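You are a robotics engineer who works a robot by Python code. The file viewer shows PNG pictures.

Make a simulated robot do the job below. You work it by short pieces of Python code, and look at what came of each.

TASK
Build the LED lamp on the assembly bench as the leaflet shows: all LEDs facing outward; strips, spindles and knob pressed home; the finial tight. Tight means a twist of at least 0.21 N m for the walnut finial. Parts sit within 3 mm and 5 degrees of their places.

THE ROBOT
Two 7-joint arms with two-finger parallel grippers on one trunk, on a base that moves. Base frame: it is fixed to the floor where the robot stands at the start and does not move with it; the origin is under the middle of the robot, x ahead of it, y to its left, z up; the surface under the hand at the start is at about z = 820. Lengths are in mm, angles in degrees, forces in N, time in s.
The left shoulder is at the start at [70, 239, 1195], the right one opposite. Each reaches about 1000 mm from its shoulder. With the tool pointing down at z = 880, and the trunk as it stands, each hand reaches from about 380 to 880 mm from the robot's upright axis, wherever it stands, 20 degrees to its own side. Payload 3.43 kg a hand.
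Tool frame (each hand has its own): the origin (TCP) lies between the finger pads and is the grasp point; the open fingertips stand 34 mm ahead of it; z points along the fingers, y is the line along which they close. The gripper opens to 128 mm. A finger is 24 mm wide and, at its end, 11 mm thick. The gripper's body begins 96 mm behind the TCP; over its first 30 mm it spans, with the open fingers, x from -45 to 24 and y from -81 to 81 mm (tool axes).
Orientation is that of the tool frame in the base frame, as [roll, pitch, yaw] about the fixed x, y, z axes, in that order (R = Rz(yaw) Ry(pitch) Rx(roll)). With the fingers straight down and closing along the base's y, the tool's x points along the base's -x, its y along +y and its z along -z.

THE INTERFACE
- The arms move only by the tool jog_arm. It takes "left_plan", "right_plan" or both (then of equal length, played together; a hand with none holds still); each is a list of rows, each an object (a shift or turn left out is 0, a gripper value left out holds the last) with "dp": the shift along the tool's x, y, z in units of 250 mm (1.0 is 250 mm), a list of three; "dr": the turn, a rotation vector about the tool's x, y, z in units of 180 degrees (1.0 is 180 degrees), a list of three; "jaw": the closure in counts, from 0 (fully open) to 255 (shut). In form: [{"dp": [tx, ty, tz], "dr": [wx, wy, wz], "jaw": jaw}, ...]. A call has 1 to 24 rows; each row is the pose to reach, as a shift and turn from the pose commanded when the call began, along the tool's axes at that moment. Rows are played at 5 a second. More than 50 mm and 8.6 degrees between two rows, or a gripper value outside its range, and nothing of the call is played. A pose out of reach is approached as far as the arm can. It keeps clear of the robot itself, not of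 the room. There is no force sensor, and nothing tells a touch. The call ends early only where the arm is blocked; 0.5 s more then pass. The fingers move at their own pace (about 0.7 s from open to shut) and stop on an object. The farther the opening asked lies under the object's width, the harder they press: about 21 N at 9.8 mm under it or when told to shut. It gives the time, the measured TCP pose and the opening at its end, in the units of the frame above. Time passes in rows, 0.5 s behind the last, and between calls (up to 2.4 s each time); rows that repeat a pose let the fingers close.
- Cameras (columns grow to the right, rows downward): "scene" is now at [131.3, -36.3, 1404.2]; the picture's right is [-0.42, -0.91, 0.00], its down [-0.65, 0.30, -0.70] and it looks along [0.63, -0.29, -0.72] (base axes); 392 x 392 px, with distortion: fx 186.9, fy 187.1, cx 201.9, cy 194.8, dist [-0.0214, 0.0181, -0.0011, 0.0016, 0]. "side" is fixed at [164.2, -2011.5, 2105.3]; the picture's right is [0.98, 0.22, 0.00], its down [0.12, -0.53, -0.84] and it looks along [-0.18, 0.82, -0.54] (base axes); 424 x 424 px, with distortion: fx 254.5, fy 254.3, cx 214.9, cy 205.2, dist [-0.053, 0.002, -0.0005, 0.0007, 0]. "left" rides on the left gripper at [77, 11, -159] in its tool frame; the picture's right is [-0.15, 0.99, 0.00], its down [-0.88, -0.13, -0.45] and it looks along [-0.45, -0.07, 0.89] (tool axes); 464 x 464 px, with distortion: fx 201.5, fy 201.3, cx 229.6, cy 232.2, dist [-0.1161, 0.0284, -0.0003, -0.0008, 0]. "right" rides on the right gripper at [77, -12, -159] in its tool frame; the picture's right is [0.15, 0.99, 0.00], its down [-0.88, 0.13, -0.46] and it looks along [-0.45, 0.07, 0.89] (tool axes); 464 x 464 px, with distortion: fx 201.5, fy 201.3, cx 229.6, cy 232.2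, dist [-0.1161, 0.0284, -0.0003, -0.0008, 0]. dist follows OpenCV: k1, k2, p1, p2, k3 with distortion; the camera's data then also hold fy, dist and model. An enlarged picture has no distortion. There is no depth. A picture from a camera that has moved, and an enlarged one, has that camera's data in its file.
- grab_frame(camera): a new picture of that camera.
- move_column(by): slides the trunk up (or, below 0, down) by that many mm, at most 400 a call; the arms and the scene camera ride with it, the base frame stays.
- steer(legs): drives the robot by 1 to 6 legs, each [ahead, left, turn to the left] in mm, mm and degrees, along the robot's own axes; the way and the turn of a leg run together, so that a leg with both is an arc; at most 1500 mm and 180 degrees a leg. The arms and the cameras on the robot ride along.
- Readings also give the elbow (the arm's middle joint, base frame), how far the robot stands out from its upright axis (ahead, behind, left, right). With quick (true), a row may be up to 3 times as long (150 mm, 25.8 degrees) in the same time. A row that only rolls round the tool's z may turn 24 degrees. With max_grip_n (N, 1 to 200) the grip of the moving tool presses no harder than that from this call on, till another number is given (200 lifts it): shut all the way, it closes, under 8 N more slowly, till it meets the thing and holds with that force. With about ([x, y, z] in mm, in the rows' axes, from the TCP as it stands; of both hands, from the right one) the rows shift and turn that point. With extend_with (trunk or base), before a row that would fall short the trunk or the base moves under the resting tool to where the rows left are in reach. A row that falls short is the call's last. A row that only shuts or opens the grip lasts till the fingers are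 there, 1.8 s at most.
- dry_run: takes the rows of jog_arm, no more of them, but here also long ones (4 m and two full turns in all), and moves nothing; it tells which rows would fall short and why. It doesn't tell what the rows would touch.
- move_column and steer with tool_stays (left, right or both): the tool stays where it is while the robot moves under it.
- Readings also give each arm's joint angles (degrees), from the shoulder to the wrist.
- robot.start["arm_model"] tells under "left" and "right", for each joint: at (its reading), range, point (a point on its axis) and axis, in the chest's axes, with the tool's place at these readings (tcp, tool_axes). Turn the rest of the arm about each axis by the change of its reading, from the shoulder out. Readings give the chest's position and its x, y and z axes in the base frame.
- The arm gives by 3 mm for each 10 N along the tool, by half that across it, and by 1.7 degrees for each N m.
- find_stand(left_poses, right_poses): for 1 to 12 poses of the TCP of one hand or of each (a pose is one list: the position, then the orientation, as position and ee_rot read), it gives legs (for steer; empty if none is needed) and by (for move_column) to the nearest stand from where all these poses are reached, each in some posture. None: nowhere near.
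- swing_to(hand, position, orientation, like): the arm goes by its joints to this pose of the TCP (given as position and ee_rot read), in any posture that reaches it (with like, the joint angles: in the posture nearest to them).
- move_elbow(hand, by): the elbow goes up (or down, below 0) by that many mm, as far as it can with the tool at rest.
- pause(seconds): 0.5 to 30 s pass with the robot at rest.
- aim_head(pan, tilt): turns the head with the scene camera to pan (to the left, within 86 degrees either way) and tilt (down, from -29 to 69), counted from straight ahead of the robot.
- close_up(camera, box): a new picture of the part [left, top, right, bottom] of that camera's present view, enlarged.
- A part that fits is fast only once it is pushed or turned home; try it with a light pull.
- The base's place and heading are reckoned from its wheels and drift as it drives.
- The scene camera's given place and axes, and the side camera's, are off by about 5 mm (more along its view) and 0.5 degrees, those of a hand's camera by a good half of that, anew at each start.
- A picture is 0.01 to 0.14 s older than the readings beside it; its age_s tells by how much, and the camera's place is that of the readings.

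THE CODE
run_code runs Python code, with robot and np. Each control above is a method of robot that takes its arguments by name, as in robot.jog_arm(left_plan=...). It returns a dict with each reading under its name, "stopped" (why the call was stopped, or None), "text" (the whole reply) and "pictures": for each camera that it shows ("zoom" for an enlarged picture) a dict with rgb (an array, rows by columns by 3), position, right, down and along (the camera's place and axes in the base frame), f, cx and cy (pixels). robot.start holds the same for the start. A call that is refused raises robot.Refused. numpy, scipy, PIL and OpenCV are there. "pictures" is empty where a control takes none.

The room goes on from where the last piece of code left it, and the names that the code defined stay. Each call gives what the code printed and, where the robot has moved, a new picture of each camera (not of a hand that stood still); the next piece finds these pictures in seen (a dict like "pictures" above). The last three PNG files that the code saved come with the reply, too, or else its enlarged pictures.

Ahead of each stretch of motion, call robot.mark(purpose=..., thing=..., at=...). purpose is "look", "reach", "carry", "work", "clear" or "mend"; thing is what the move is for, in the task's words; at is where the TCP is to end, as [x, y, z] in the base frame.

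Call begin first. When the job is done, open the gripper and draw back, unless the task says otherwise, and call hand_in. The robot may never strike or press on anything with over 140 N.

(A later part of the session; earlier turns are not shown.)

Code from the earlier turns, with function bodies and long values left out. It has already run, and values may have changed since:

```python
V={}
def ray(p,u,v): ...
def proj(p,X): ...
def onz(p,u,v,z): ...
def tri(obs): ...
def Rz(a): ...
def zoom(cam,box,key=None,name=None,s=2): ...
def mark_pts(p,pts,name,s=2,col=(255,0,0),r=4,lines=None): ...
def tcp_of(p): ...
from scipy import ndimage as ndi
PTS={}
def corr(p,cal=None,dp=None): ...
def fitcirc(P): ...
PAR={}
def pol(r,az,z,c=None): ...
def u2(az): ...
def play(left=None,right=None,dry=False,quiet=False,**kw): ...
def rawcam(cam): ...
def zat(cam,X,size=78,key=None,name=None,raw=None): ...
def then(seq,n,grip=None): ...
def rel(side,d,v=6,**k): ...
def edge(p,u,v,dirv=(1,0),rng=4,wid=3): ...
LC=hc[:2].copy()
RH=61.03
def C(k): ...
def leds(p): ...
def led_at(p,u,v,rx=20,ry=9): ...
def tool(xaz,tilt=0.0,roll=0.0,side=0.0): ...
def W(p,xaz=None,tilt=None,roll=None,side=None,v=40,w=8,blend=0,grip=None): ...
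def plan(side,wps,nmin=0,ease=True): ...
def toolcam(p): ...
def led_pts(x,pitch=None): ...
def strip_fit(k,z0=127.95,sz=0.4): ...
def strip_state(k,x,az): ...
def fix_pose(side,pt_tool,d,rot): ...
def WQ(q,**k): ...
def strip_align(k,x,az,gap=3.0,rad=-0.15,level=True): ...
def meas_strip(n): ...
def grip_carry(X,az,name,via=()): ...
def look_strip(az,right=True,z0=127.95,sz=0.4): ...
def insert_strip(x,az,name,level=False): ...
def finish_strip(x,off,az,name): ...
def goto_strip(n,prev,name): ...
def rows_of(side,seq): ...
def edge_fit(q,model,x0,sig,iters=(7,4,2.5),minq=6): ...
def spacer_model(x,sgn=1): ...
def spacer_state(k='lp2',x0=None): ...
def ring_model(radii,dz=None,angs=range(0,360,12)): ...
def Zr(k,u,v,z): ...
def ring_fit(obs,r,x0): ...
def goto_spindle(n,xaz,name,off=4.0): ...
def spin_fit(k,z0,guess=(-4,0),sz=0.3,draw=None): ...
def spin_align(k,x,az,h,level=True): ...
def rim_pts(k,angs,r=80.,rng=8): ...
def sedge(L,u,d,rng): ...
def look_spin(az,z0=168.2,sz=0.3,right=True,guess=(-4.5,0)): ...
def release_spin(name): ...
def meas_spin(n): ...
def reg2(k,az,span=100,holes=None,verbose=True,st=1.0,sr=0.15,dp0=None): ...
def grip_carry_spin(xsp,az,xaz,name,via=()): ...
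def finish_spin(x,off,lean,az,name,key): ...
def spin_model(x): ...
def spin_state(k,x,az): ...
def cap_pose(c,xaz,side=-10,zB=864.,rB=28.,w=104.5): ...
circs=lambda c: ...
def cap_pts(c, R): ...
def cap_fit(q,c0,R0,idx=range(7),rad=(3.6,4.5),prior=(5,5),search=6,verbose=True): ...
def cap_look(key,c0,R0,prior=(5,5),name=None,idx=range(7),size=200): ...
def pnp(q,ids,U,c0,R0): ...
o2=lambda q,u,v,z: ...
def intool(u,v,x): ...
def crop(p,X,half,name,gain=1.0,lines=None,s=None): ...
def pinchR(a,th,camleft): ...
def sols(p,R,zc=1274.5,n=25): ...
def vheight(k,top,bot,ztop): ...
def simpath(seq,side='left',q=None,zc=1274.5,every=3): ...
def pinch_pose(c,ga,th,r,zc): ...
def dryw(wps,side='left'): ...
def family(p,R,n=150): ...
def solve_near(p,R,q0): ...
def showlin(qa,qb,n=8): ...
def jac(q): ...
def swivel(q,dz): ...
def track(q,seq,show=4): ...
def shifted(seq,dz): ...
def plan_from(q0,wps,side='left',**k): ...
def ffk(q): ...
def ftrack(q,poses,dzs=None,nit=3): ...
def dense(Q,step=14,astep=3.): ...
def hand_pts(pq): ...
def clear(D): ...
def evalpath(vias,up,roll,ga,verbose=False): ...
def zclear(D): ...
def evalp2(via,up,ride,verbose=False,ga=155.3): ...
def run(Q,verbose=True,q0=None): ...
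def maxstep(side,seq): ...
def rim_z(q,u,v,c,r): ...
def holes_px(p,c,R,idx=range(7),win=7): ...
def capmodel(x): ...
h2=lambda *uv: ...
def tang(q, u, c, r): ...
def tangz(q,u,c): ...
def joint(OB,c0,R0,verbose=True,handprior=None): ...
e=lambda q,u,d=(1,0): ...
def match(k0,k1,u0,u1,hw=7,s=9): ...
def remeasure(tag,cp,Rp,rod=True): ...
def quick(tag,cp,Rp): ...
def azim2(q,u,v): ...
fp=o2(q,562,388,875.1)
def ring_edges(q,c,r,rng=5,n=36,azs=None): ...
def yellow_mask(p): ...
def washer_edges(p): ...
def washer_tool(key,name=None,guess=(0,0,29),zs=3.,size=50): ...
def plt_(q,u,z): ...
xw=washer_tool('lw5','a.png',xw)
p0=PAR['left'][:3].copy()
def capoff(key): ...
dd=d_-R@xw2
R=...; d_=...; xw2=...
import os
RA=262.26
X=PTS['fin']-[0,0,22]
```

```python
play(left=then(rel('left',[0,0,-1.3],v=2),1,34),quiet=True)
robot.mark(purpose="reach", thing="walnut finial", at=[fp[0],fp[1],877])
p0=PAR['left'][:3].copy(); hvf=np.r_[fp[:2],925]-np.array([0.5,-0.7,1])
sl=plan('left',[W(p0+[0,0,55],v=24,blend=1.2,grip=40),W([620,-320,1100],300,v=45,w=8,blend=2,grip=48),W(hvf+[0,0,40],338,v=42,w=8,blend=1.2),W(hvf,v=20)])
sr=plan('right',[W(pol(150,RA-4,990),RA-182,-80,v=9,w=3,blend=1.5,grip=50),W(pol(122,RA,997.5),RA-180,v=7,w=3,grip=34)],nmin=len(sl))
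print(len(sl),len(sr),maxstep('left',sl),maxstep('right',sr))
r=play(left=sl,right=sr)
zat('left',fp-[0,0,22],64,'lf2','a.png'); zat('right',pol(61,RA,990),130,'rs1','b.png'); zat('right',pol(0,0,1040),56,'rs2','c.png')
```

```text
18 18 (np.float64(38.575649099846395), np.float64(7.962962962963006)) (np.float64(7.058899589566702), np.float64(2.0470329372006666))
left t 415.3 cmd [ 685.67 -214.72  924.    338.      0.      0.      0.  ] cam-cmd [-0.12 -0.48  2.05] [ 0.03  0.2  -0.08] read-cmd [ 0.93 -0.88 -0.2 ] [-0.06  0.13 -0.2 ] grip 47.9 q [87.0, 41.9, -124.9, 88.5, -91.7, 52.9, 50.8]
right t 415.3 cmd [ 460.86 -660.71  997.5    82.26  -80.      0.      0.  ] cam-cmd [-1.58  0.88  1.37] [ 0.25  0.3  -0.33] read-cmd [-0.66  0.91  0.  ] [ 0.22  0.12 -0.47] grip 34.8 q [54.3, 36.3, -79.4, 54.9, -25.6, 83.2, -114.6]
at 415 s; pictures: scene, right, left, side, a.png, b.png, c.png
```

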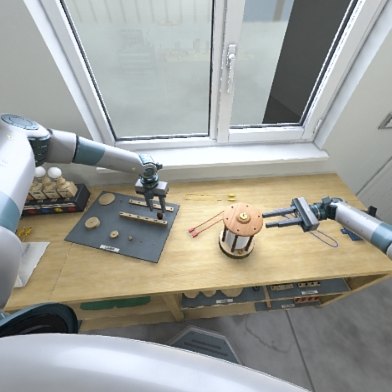

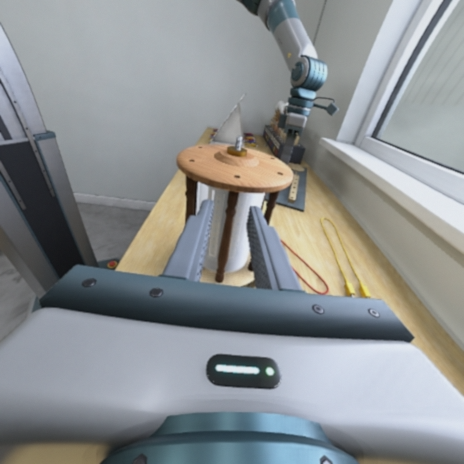

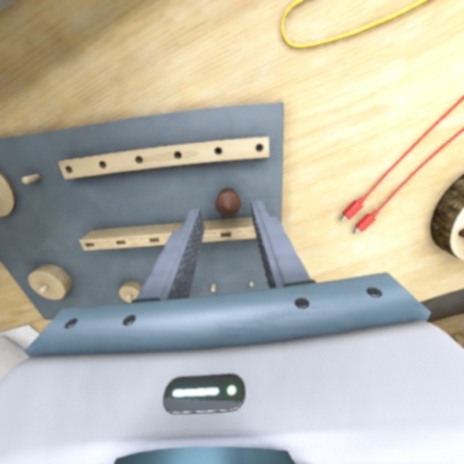

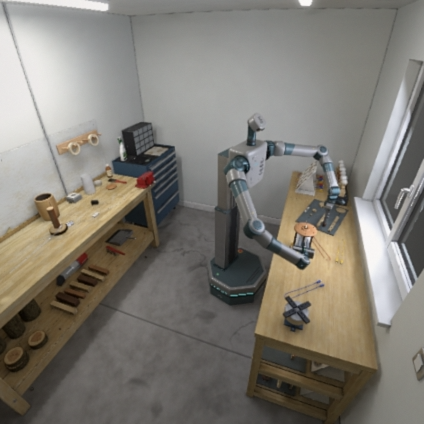

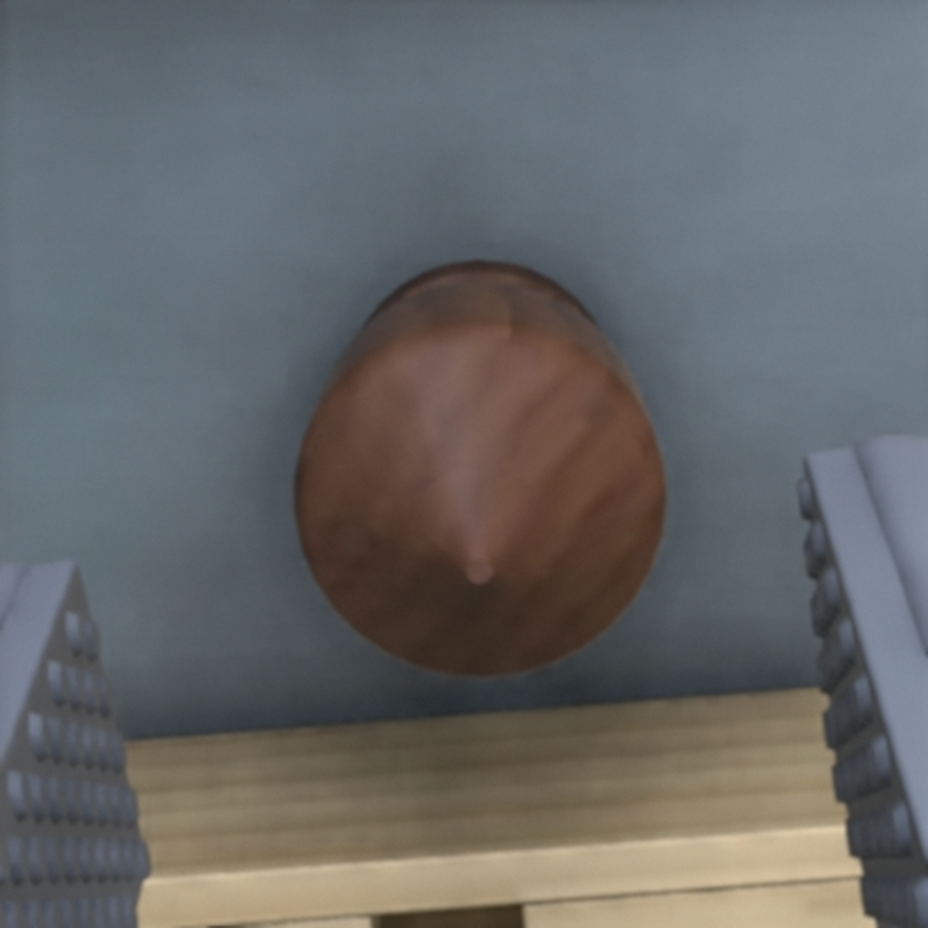

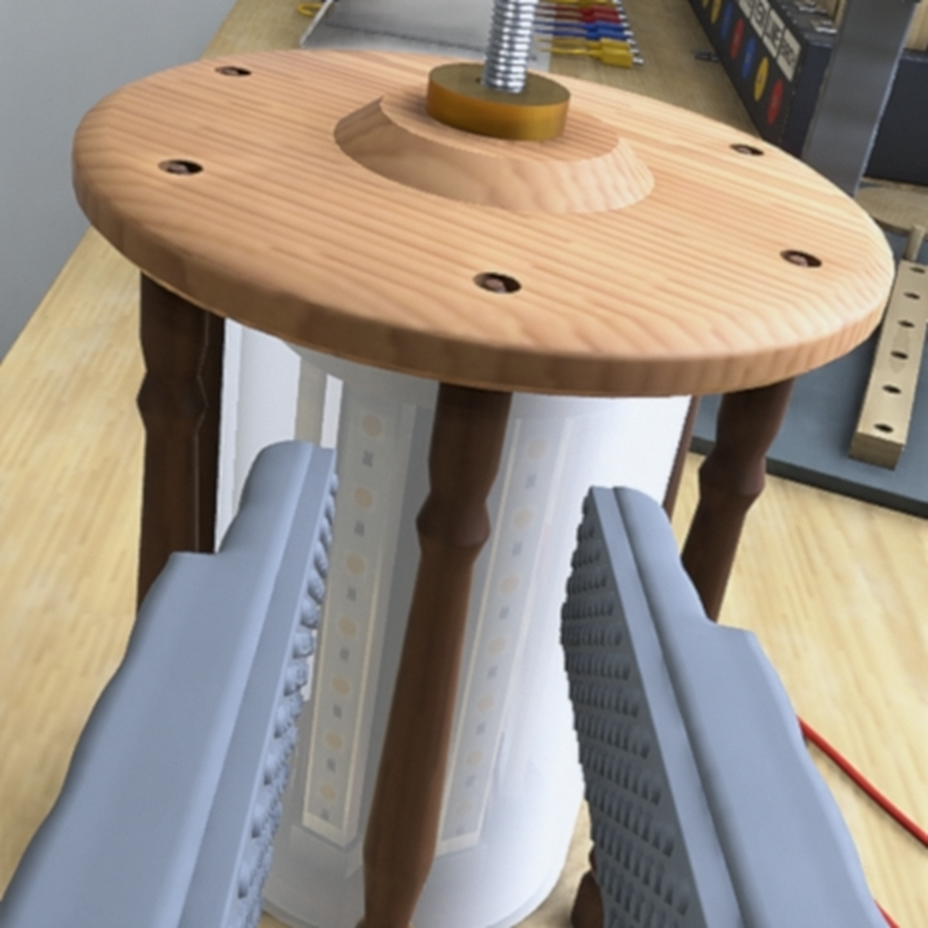

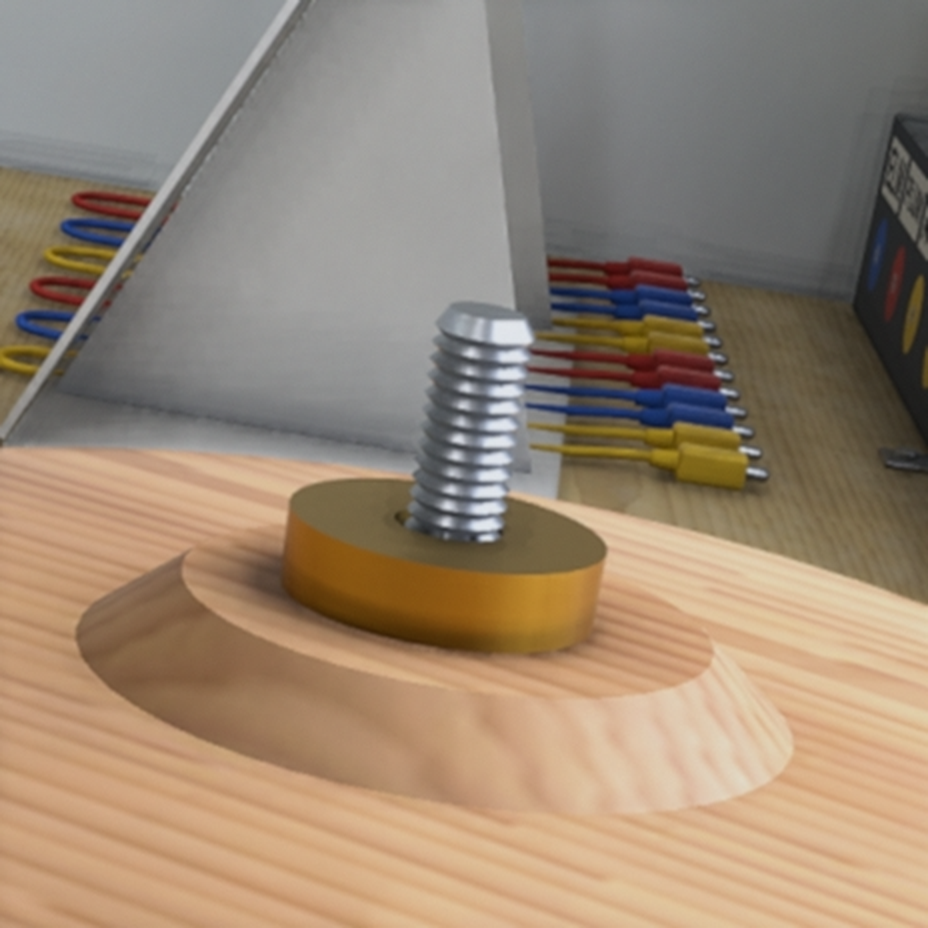

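```python
q2=corr(V['lf2'],dp=np.zeros(6)); q1=corr(V['lf1'],dp=np.zeros(6))
ft,e_=tri([(q2,*h2(480,572)),(q1,*h2(626,540))]); print('tip',ft,e_)
sil=[(295,490),(305,555),(345,620),(410,663),(480,676),(560,660),(630,605),(663,520),(660,455)]
for z in(860,862,864): print(z,fitcirc([onz(q2,*edge(q2,*h2(*u),dirv=h2(*u)-h2(480,495),rng=2,wid=1),z) for u in sil]))
fl=[(372,316),(410,280),(478,260),(550,278),(592,318)]
print('flange',fitcirc([onz(q2,*edge(q2,*h2(*u),dirv=h2(*u)-h2(480,400),rng=2,wid=1),831.3) for u in fl]))
for z in(873,875,877): print(z,onz(q2,*h2(480,572),z))
t,R=tcp_of(V['lf2']); print('tcp',t)
# right hand
qr=corr(V['rs1'],dp=np.zeros(6)); U=np.array([(233,71),(181,168),(497,283),(801,259),(746,150)])/2-.25
cr,Rr=pnp(qr,[1,2,3,4,5],U,np.r_[LC,1023.],Rz(82.26)); tr,RR_=tcp_of(V['rs1'])
sp_=cr+Rr@(RH*u2(180))-[0,0,36]; print('cap',cr,'spindle at z-36 in tool',RR_.T@(sp_-tr))
qt=toolcam(V['rs1'])
def tl(u):
    o,d=ray(qt,*u); return o+d*((RR_.T@(sp_-tr))[2]-o[2])/d[2]
for a,b in[((430,460),(503,460)),((417,520),(490,528)),((405,650),(459,655))]:
    A_=tl(np.array(edge(qt,*h2(*a),rng=3,wid=1))); B_=tl(np.array(edge(qt,*h2(*b),rng=3,wid=1))); print((A_+B_)/2,abs(A_-B_)[1])
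```

```text
tip [ 686.29 -216.88  875.08] [0.92, 0.92]
860 (array([ 685.6 , -216.37]), np.float64(14.756156479365647), np.float64(0.058171923199145326))
862 (array([ 686.2 , -216.74]), np.float64(14.6208073572631), np.float64(0.057638348005067286))
864 (array([ 686.8, -217.1]), np.float64(14.485458235116315), np.float64(0.05710477284326032))
flange (array([ 685.47, -216.41]), np.float64(12.109971749790544), np.float64(0.02002732642589855))
873 [ 684.78 -215.96  873.  ]
875 [ 685.43 -216.35  875.  ]
877 [ 686.07 -216.74  877.  ]
tcp [ 685.55 -215.21  926.05]
res [ 0.04  0.21 -0.11 -0.25  0.15  0.16 -0.17 -0.01  0.1  -0.11] x [ 0.27 -0.46  0.46  0.16  0.11  0.13]
cap [ 477.55 -540.28 1023.46] spindle at z-36 in tool [-1.2   1.87 61.  ]
[ 3.97  1.25 61.  ] 11.646142119460128
[-7.43  1.16 61.  ] 12.580679779056329
[-31.95   0.85  61.  ] 10.285073049363646
at 415 s; pictures: none, as the robot has not moved
```

```python
dR=tool(*PAR['right'][3:])@np.array([0,1.15,34.5]); p0=PAR['left'][:3].copy()
sl=plan('left',[W(p0+[-.1,-1.2,-20],v=14,blend=.6),W(p0+[-.1,-1.2,-48.7],v=12,grip=42)]); sr=rel('right',dR,v=9,grip=24)
r=play(left=sl,right=sr)
def fin_tool(key,name=None,guess=(0,0,46.)):
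    raw=rawcam('left'); t,R=tcp_of(raw); p=zat('left',t+R@np.array([0,0,22.]),70,key,name,raw=raw); return p
p=fin_tool('lf3','a.png'); p=zat('right',pol(61,RA,990),110,'rs3','b.png')
```

```text
left t 417.1 cmd [ 685.57 -215.92  875.3   338.      0.      0.      0.  ] cam-cmd [ 0.3  -0.31  0.77] [ 0.05  0.28 -0.17] read-cmd [ 0.53  0.12 -2.  ] [ 0.02  0.32 -0.2 ] grip 42.3 q [81.5, 39.4, -124.4, 83.0, -92.6, 49.7, 49.6]
right t 417.1 cmd [ 466.57 -627.2   991.51   82.26  -80.      0.      0.  ] cam-cmd [-0.32  2.55  0.21] [ 0.39  0.3  -0.27] read-cmd [-0.87  0.4   0.89] [ 0.14  0.26 -0.08] grip 24.0 q [53.1, 35.4, -79.2, 58.9, -26.5, 78.6, -113.3]
at 417 s; pictures: scene, right, left, side, a.png, b.png
```

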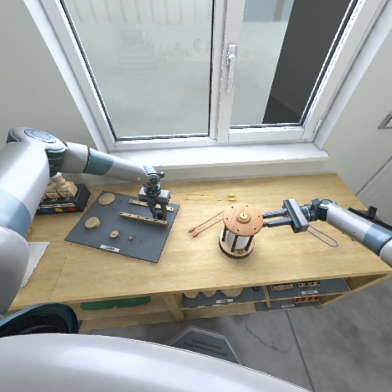

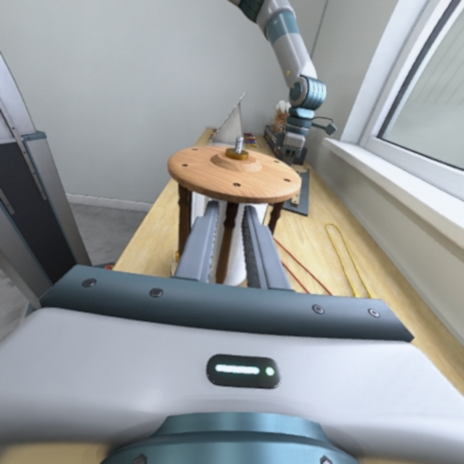

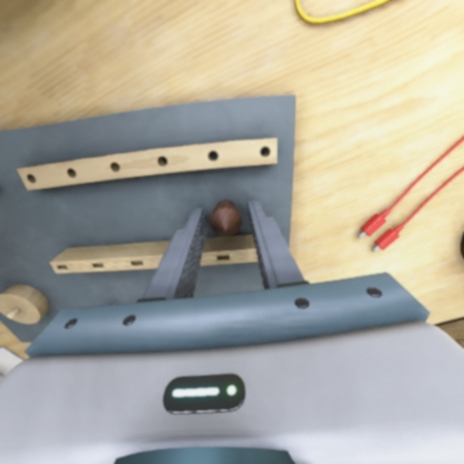

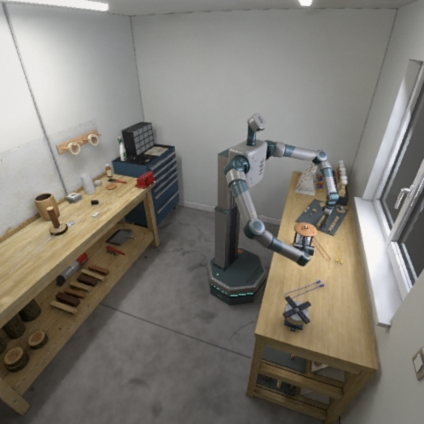

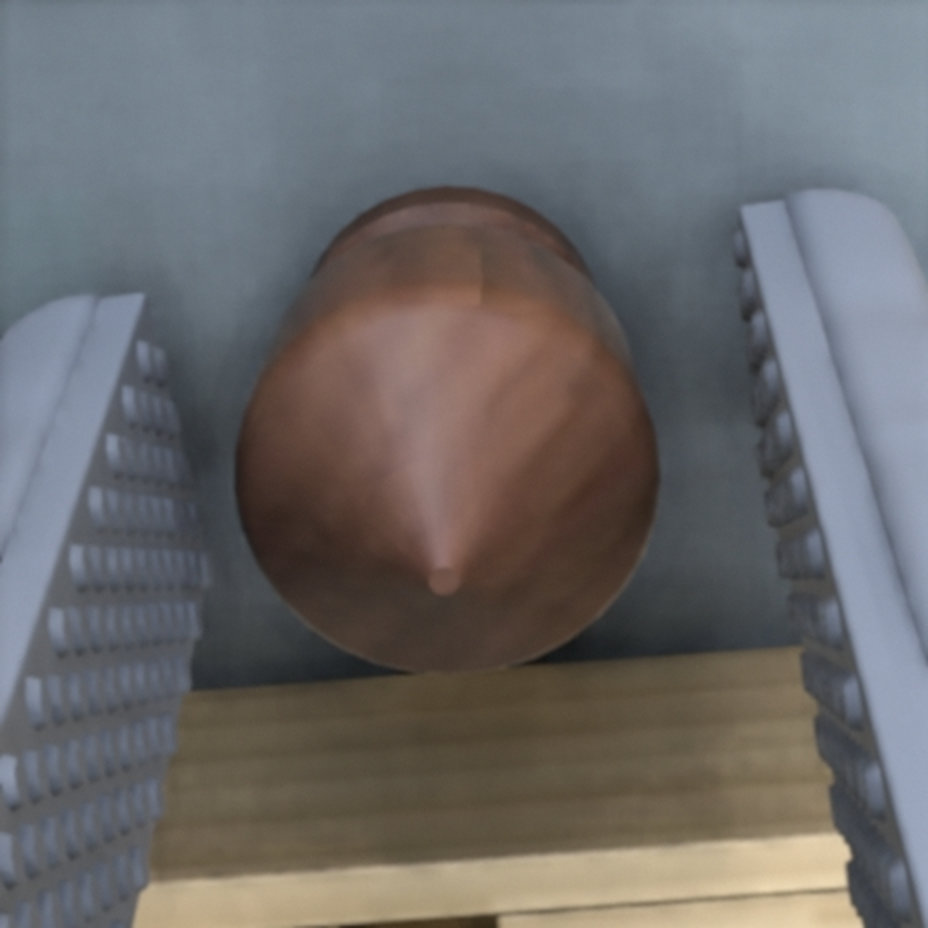

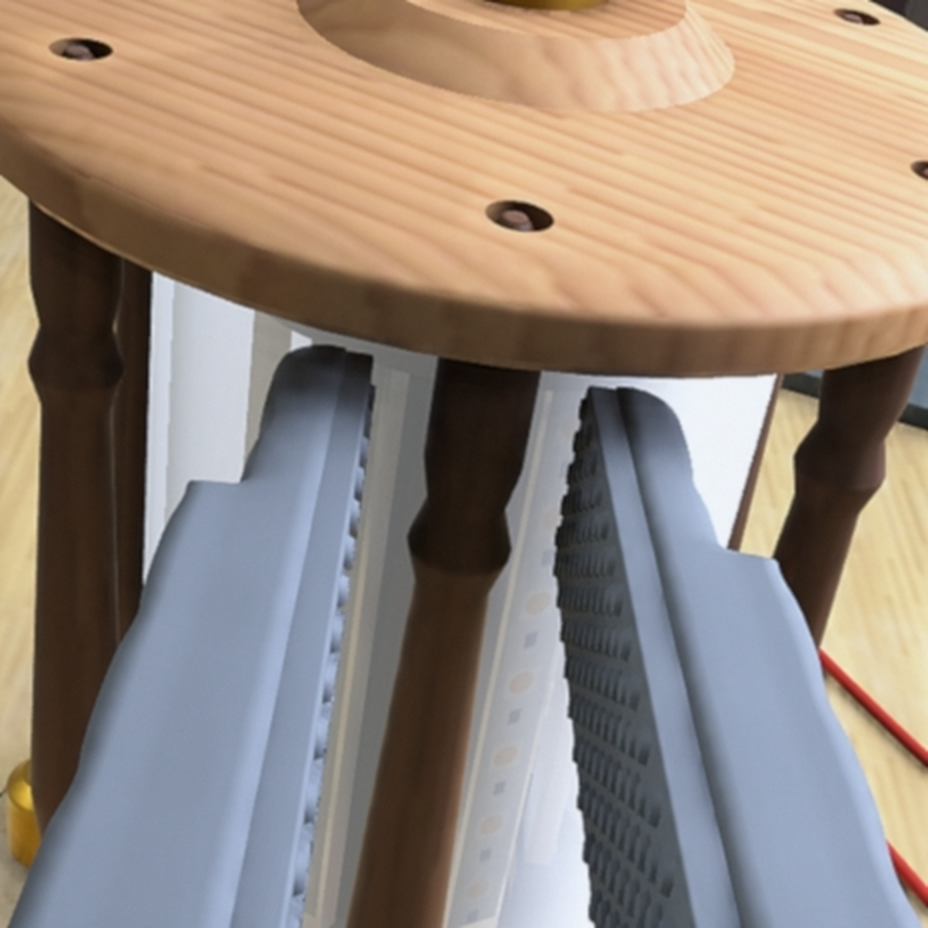

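```python
HF=43.8; ZR=28.7; RF=14.78; RFL=12.1
def fin_fit(key,x0,sig=(3,3,1.5,.02,.02),name=None,ring=True):
    p=V[key]; q=toolcam(p); af=np.radians(np.arange(-45,46,7.5)); ar=np.radians(np.arange(120,241,8))
    def model(x):
        ax=np.array([x[3],x[4],-1.]); ax/=np.linalg.norm(ax); e1=np.cross([0,1,0],-ax); e1/=np.linalg.norm(e1); e2=np.cross(-ax,e1)
        cs=lambda a: np.outer(np.cos(a),e1)+np.outer(np.sin(a),e2); ts=lambda a: -np.outer(np.sin(a),e1)+np.outer(np.cos(a),e2)
        return np.r_[x[:3]+RFL*cs(af),x[:3]+ZR*ax+RF*cs(ar)],np.r_[ts(af),ts(ar)]
    x,st,E=edge_fit(q,model,np.array(x0,float),np.array(sig),iters=(9,4,2.5)); ax=np.array([x[3],x[4],-1.]); ax/=np.linalg.norm(ax)
    tipu=proj(q,x[:3]+HF*ax)[0]
    print('finial base in tool',x[:3],'lean deg',np.degrees(x[3:]),st,'tip px',np.round(tipu*2+.5))
    if name: mark_pts(p,np.r_[E,[tipu]],name)
    return x
xf=fin_fit('lf3',[0,-1,45,0,0],sig=(3,3,3,.003,.003))
qt=toolcam(V['rs3'])
def tl(u,z=26.5): o,d=ray(qt,*u); return o+d*(z-o[2])/d[2]
ys=[]
for a,b in[((428,430),(528,435)),((408,538),(510,548))]:
    A_=tl(np.array(edge(qt,*h2(*a),rng=3,wid=1))); B_=tl(np.array(edge(qt,*h2(*b),rng=3,wid=1))); print((A_+B_)/2,abs(A_-B_)[1]); ys.append((A_+B_)[1]/2)
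dL=tool(*PAR['left'][3:])@np.r_[xf[:2],0]; dR=tool(*PAR['right'][3:])@np.array([0,np.mean(ys),0])
assert np.linalg.norm(dL)<3 and np.linalg.norm(dR)<2.5
r=play(left=then(rel('left',dL,v=3,grip=34),1,0),right=then(rel('right',dR,v=3,grip=16),1,0))
fin_tool('lf4'); xf=fin_fit('lf4',[0,0,xf[2],0,0],sig=(2,2,.5,.02,.02),name='a.png'); zat('right',pol(61,RA,990),110,'rs4','b.png')
```

```text
finial base in tool [ 1.38 -0.94 43.86] lean deg [-0.03  0.55] (0.22, 0.72) tip px [450. 580.]
[ 6.72  0.08 26.5 ] 11.964800767664393
[-7.85 -0.02 26.5 ] 12.71615753300549
left t 418.5 cmd [ 687.2  -215.57  875.3   338.      0.      0.      0.  ] cam-cmd [ 0.25 -1.95  1.63] [-0.06  0.14 -0.01] read-cmd [-0.6  -0.43 -1.3 ] [-0.13 -0.06 -0.1 ] grip 28.1 q [81.5, 39.5, -124.4, 82.9, -92.8, 49.6, 49.5]
right t 418.5 cmd [ 466.6  -627.2   991.51   82.26  -80.      0.      0.  ] cam-cmd [-0.07  2.44  0.86] [ 0.29  0.08 -0.31] read-cmd [-1.    0.1   0.79] [ 0.09 -0.1  -0.35] grip 11.2 q [53.0, 35.4, -79.1, 59.0, -26.5, 78.5, -113.6]
finial base in tool [-0.8   0.15 43.91] lean deg [-0.27 -0.35] (0.26, 0.66) tip px [462. 611.]
at 419 s; pictures: scene, right, left, side, a.png, b.png
```

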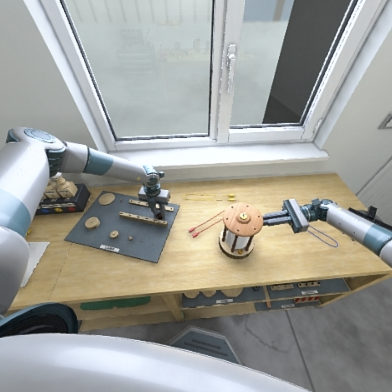

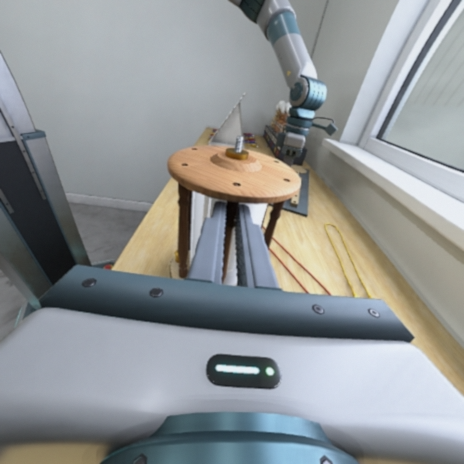

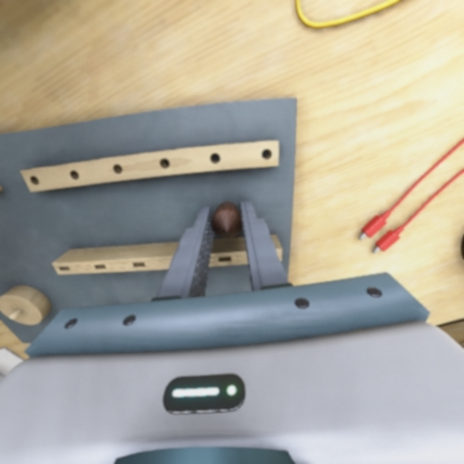

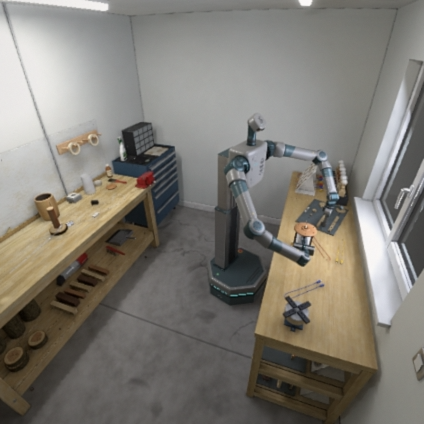

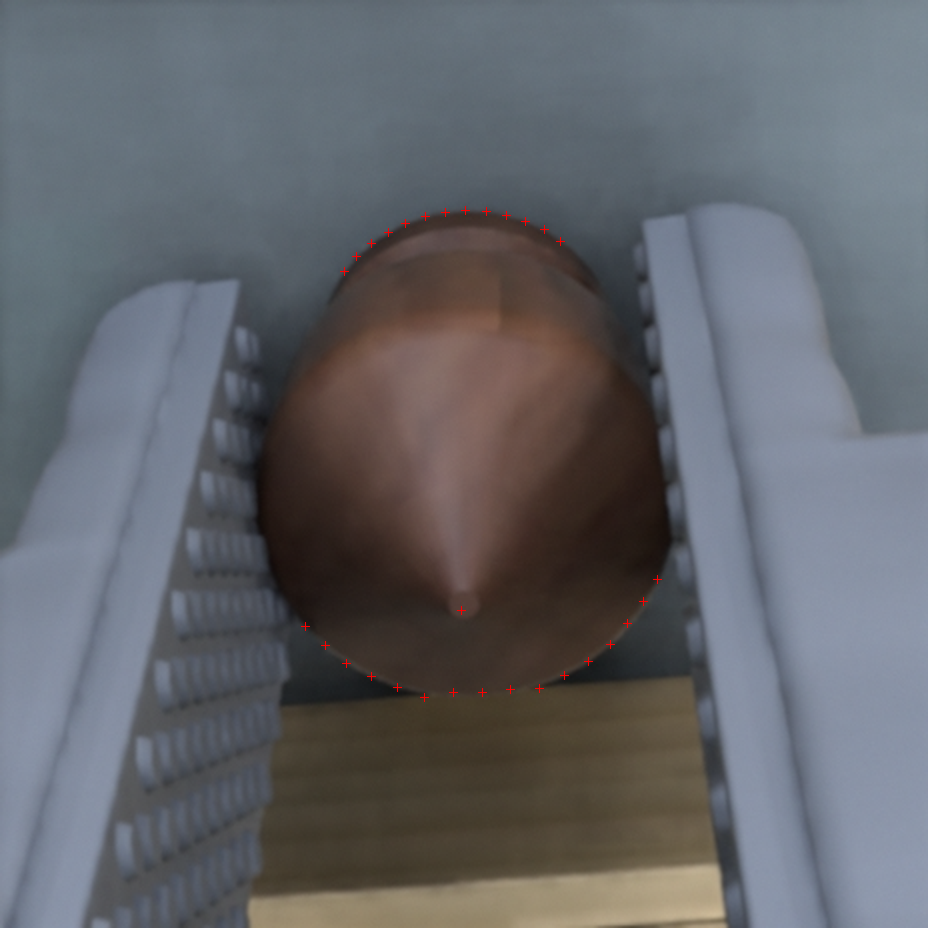

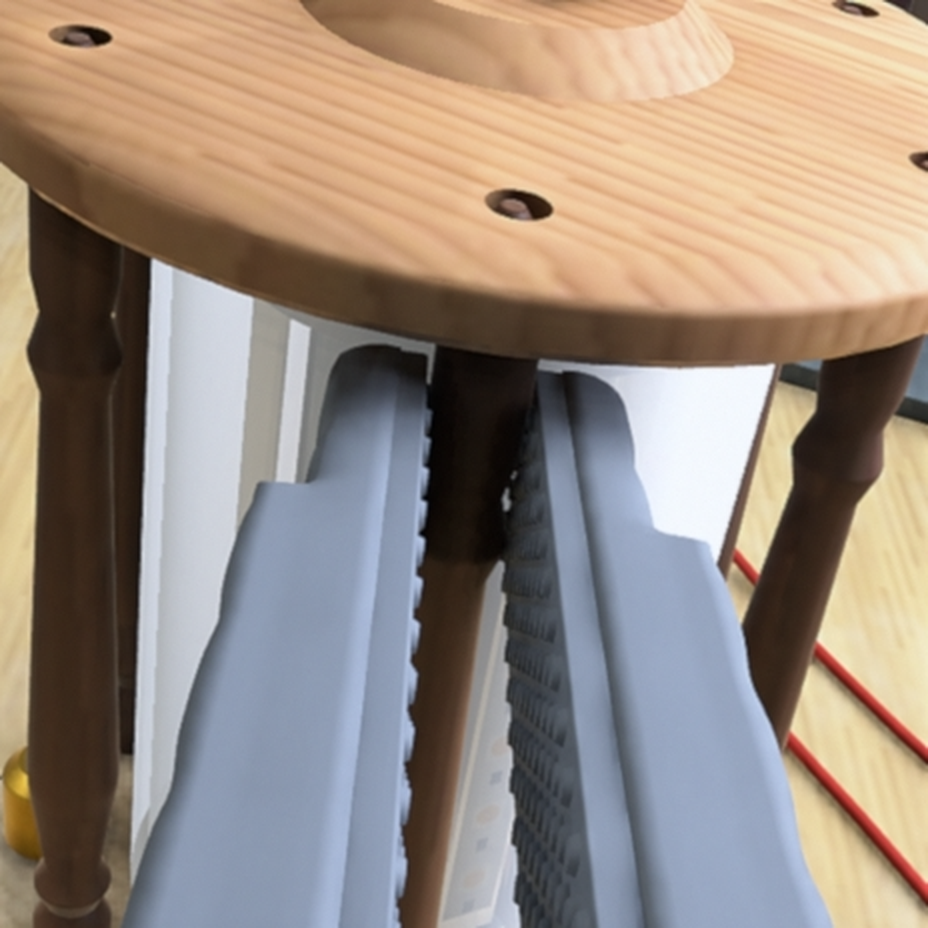

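```python
XF=np.array([-0.6,0.1,43.9]); XA0=410.
tg=np.r_[LC,1051.5+5+XF[2]]-tool(XA0)@np.r_[XF[:2],0]-np.array([0,0,0.5])
robot.mark(purpose="carry", thing="walnut finial", at=[LC[0],LC[1],1094])
p0=PAR['left'][:3].copy()
seq=plan('left',[W(p0+[0,0,45],v=18,blend=.8),W([675,-232,1030],345,v=42,w=7,blend=2),W([535,-455,1140],398,v=45,w=8,blend=2),W(tg+[0,0,24],XA0,v=32,w=8,blend=1),W(tg,v=10)])
print(len(seq),maxstep('left',seq)); d=play(left=seq,dry=True); assert 'every row is in reach' in d['text']
r=play(left=seq); print(r['left joints allow a turn about the tool\'s z of'])
fin_tool('lf5'); xf=fin_fit('lf5',[XF[0],0,XF[2],0,0],sig=(2,2,.3,.02,.02),name='a.png'); zat('right',pol(0,0,1058),60,'rf5','b.png'); zat('scene',pol(0,0,1055),20,'sf5','c.png')
d_,R=capoff('lf5c'); print('cap centre - finial base',d_-R@xf[:3])
```

```text
20 (np.float64(41.79886059607928), np.float64(7.7633785321073825))
20 rows; every row is in reach
left t 423.5 cmd [ 477.6 -539.3 1099.9  410.     0.     0.     0. ] cam-cmd [ 0.31 -1.25  0.95] [-0.07  0.38 -0.11] read-cmd [ 0.1  0.6 -0.9] [-0.24  0.33 -0.1 ] grip 28.1 q [101.3, 5.4, -115.5, 94.1, -79.6, 64.9, 158.9]
[330.0, -30.0]
finial base in tool [-0.82  0.14 43.96] lean deg [ 0.19 -0.45] (0.18, 0.83) tip px [460. 606.]
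cap centre - finial base [  1.23   1.89 -33.87]
at 423 s; pictures: scene, left, side, a.png, b.png, c.png
```

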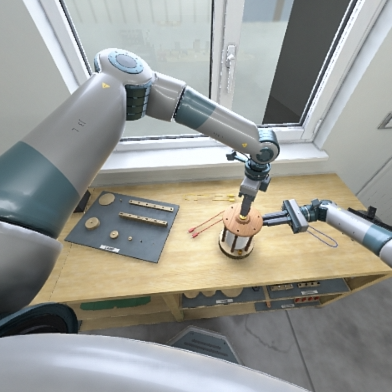

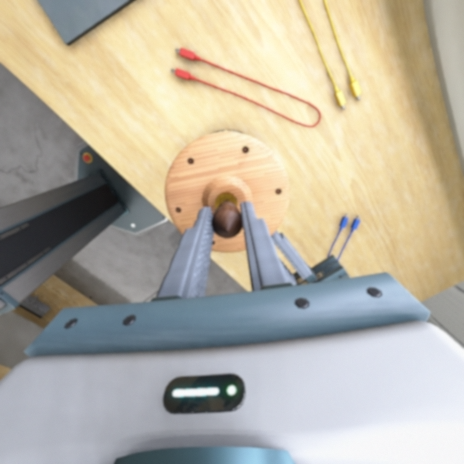

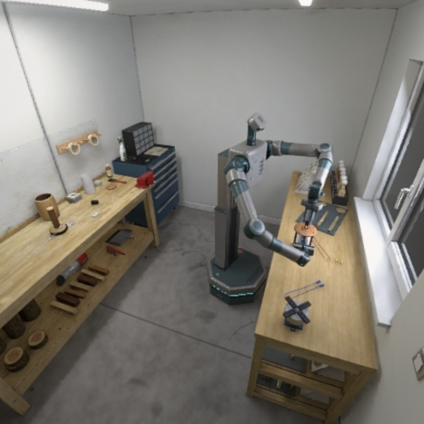

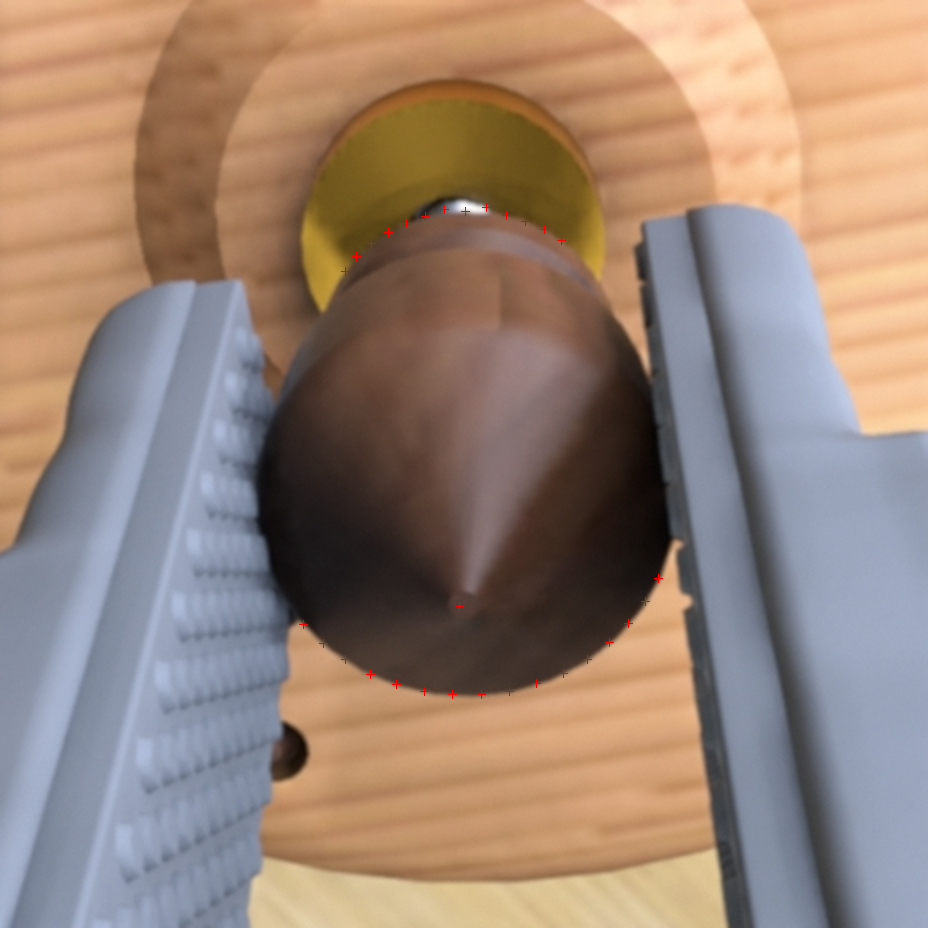

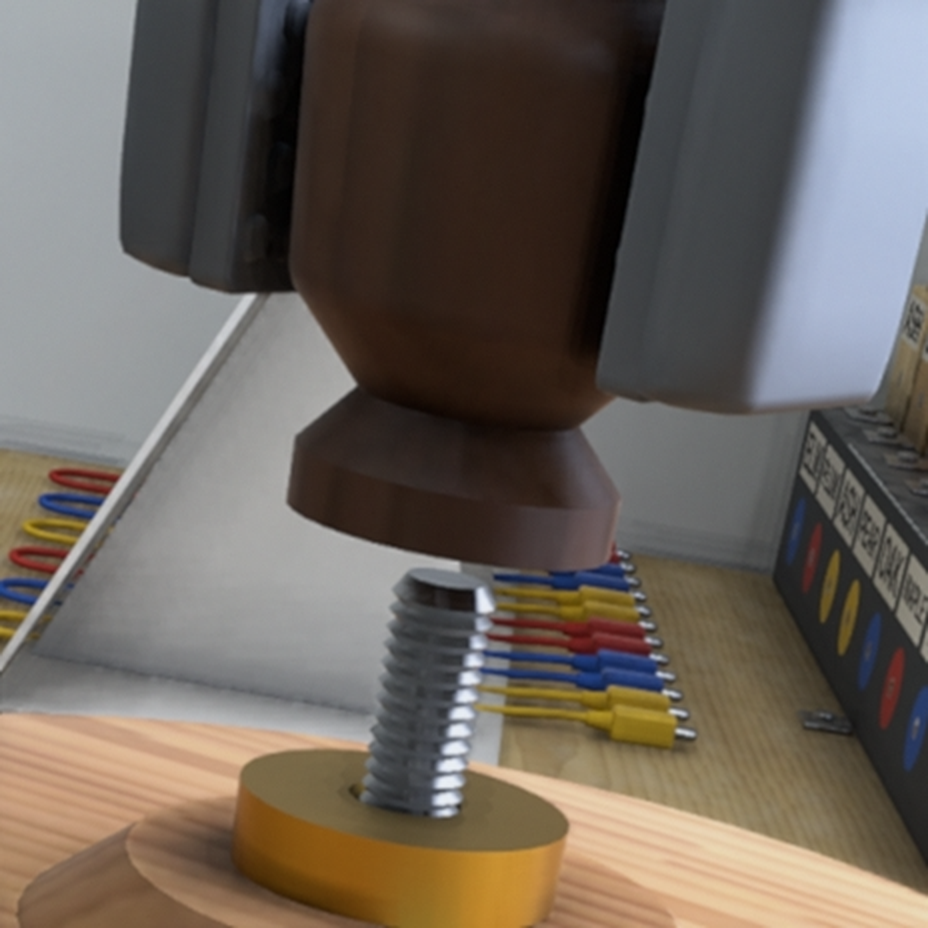

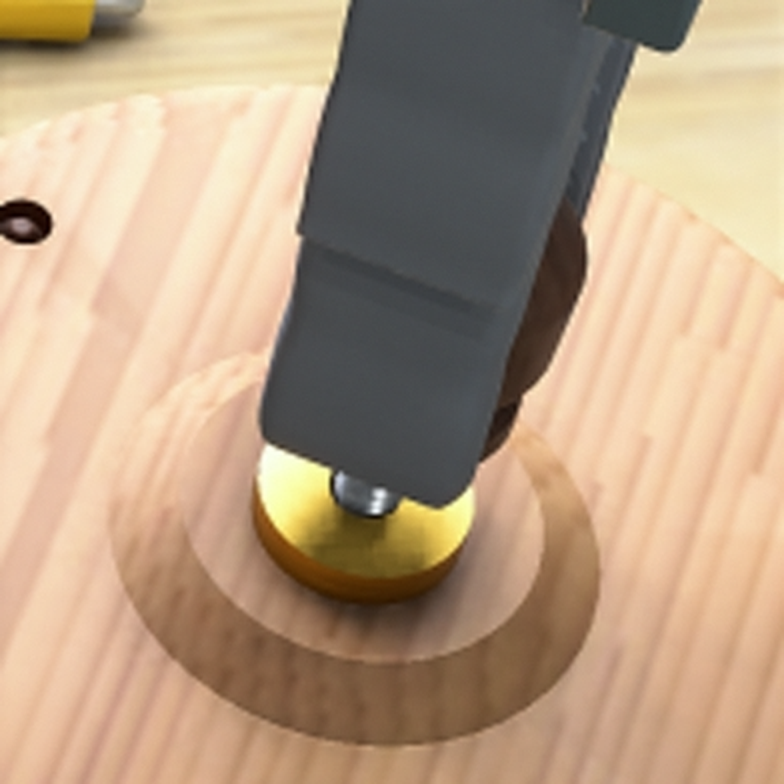

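```python
RODOFF=np.array([-0.5,0.26,0])
def fin_right(key,name=None,zb=1056.5):
    """flange and rod in the right camera: lateral offset and the flange's height"""
    p=zat('right',pol(0,0,1052),60,key,name); q=corr(p); return p,q
q=corr(V['rf5']); D_=np.linalg.norm(q['position'][:2]-LC); a0=np.degrees(np.arctan2(*(LC-q['position'][:2])[::-1]))
e2=lambda u: np.array(edge(q,*h2(*u),rng=3,wid=1))*2+.5
print('view az',a0,'finial lateral (left +)',D_*((azim2(q,*e2((290,480)))+azim2(q,*e2((617,525))))/2-(azim2(q,392,590)+azim2(q,495,603))/2),'predicted',-(d_-R@xf[:3]+RODOFF)@u2(a0+90))
play(left=rel('left',[0.7,2.1,-3.5],v=3))
d_,R=capoff('lf6c'); print('rod - finial base',d_-R@xf[:3]+RODOFF+[0,0,28.5]); fin_right('rf6','b.png')
```

```text
view az 79.05694292550554 finial lateral (left +) 0.5767782120482864 predicted 0.30710932321376333
left t 424.4 cmd [ 478.3 -537.2 1096.4  410.     0.     0.     0. ] cam-cmd [ 0.42 -1.89  0.19] [-0.13  0.36 -0.05] read-cmd [ 0.5 -0.2  0.1] [-0.24  0.33 -0.1 ] grip 28.1 q [101.1, 5.6, -115.8, 94.4, -79.9, 64.6, 159.1]
rod - finial base [-0.19 -0.62 -1.97]
at 424 s; pictures: scene, left, side, b.png
```

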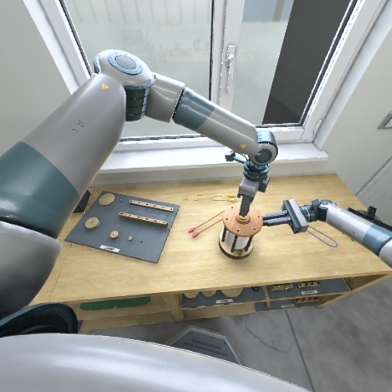

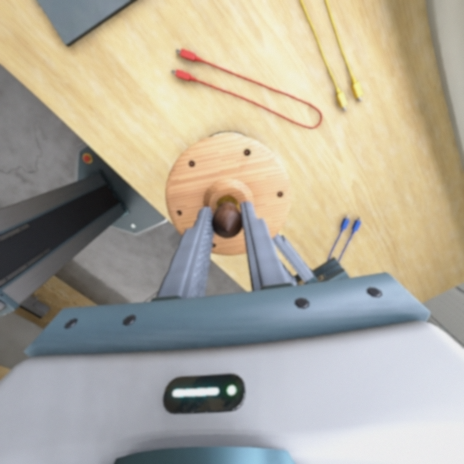

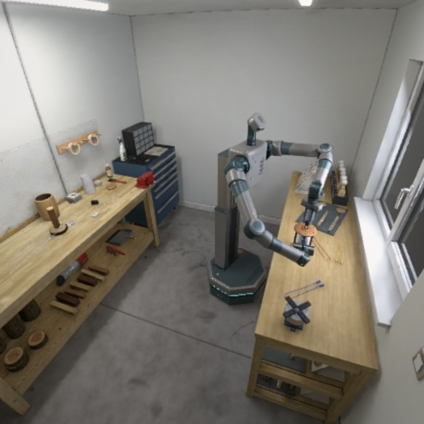

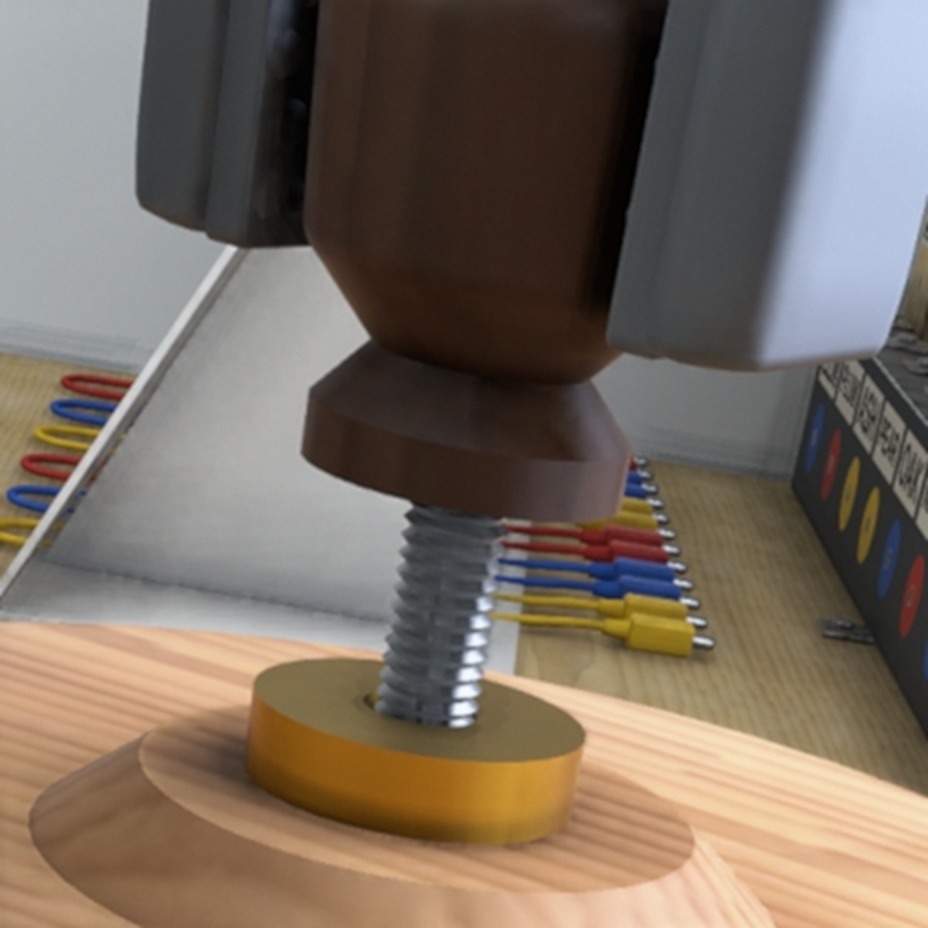

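```python
def fin_height(key,name=None,zg=1050.,rng=14):
    p=zat('right',pol(0,0,1048),60,key,name); q=corr(p); aw=np.degrees(np.arctan2(*(q['position'][:2]-LC)[::-1]))
    im=ndi.gaussian_filter(p['rgb'].astype(float),(0.7,0.7,0))
    def prof(r,zs,offs):
        out=0
        for o in offs:
            U=proj(q,[pol(r,aw+o,z) for z in zs]); out=out+np.stack([ndi.map_coordinates(im[:,:,c],[U[:,1],U[:,0]],order=1) for c in range(3)],1)
        return out/len(offs)
    zs=np.arange(1025,1040,0.05); P=prof(13,zs,(-8,0,8)); y=(P[:,0]-P[:,2])/(P.sum(1)); g=np.gradient(ndi.gaussian_filter1d(P[:,0],3)); m=(zs>1033)&(zs<1038.5); zw=zs[m][np.argmin(g[m])]
    zs=np.arange(max(zg-rng,zw-1.5),zg+3,0.05); P=prof(12.1,zs,(-42,-36,-30,30,36,42)); g=np.linalg.norm(np.gradient(ndi.gaussian_filter1d(P,3,axis=0),axis=0),axis=1)
    dark=(P[:,0]<110)&(P[:,0]>P[:,1]*1.15)&(P[:,2]>0.5*P[:,0])
    cand=[i for i in range(len(zs)-45) if dark[i+10:i+45].all()]
    if not cand: print('no flange found'); return None
    i0=cand[0]; j=max(0,i0-5)+np.argmax(g[max(0,i0-5):i0+20]); print('washer top',round(zw,2),'flange bottom',round(zs[j],2),'gap',round(zs[j]-zw,2))
    if name: mark_pts(p,proj(q,[pol(12.1,aw+o,zs[j]) for o in range(-60,61,20)]+[pol(13,aw+o,zw) for o in range(-60,61,20)]),name)
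    return zs[j]-zw
g0=fin_height('rf6',None,1054,6)
robot.mark(purpose="work", thing="walnut finial", at=[LC[0],LC[1],1080])
p0=PAR['left'][:3].copy()
play(left=plan('left',[W(p0+[-0.05,-0.45,-0.8],v=1),W(p0+[-0.05,-0.45,-5],v=2)]))
d_,R=capoff('lf7c'); print('rod - finial base',d_-R@xf[:3]+RODOFF+[0,0,28.5]); g=fin_height('rf7','b.png',1051,8)
```

```text
washer top 1035.4 flange bottom 1051.85 gap 16.45
left t 426.2 cmd [ 478.25 -537.65 1091.4   410.      0.      0.      0.  ] cam-cmd [-0.99 -0.14 -0.04] [-0.27  0.21 -0.02] read-cmd [ 0.95  1.05 -1.6 ] [-0.31  0.26 -0.2 ] grip 28.1 q [100.6, 5.5, -116.1, 94.3, -80.5, 64.3, 159.3]
rod - finial base [ 0.13 -0.55  3.89]
washer top 1035.4 flange bottom 1046.0 gap 10.6
at 426 s; pictures: scene, left, side, b.png
```

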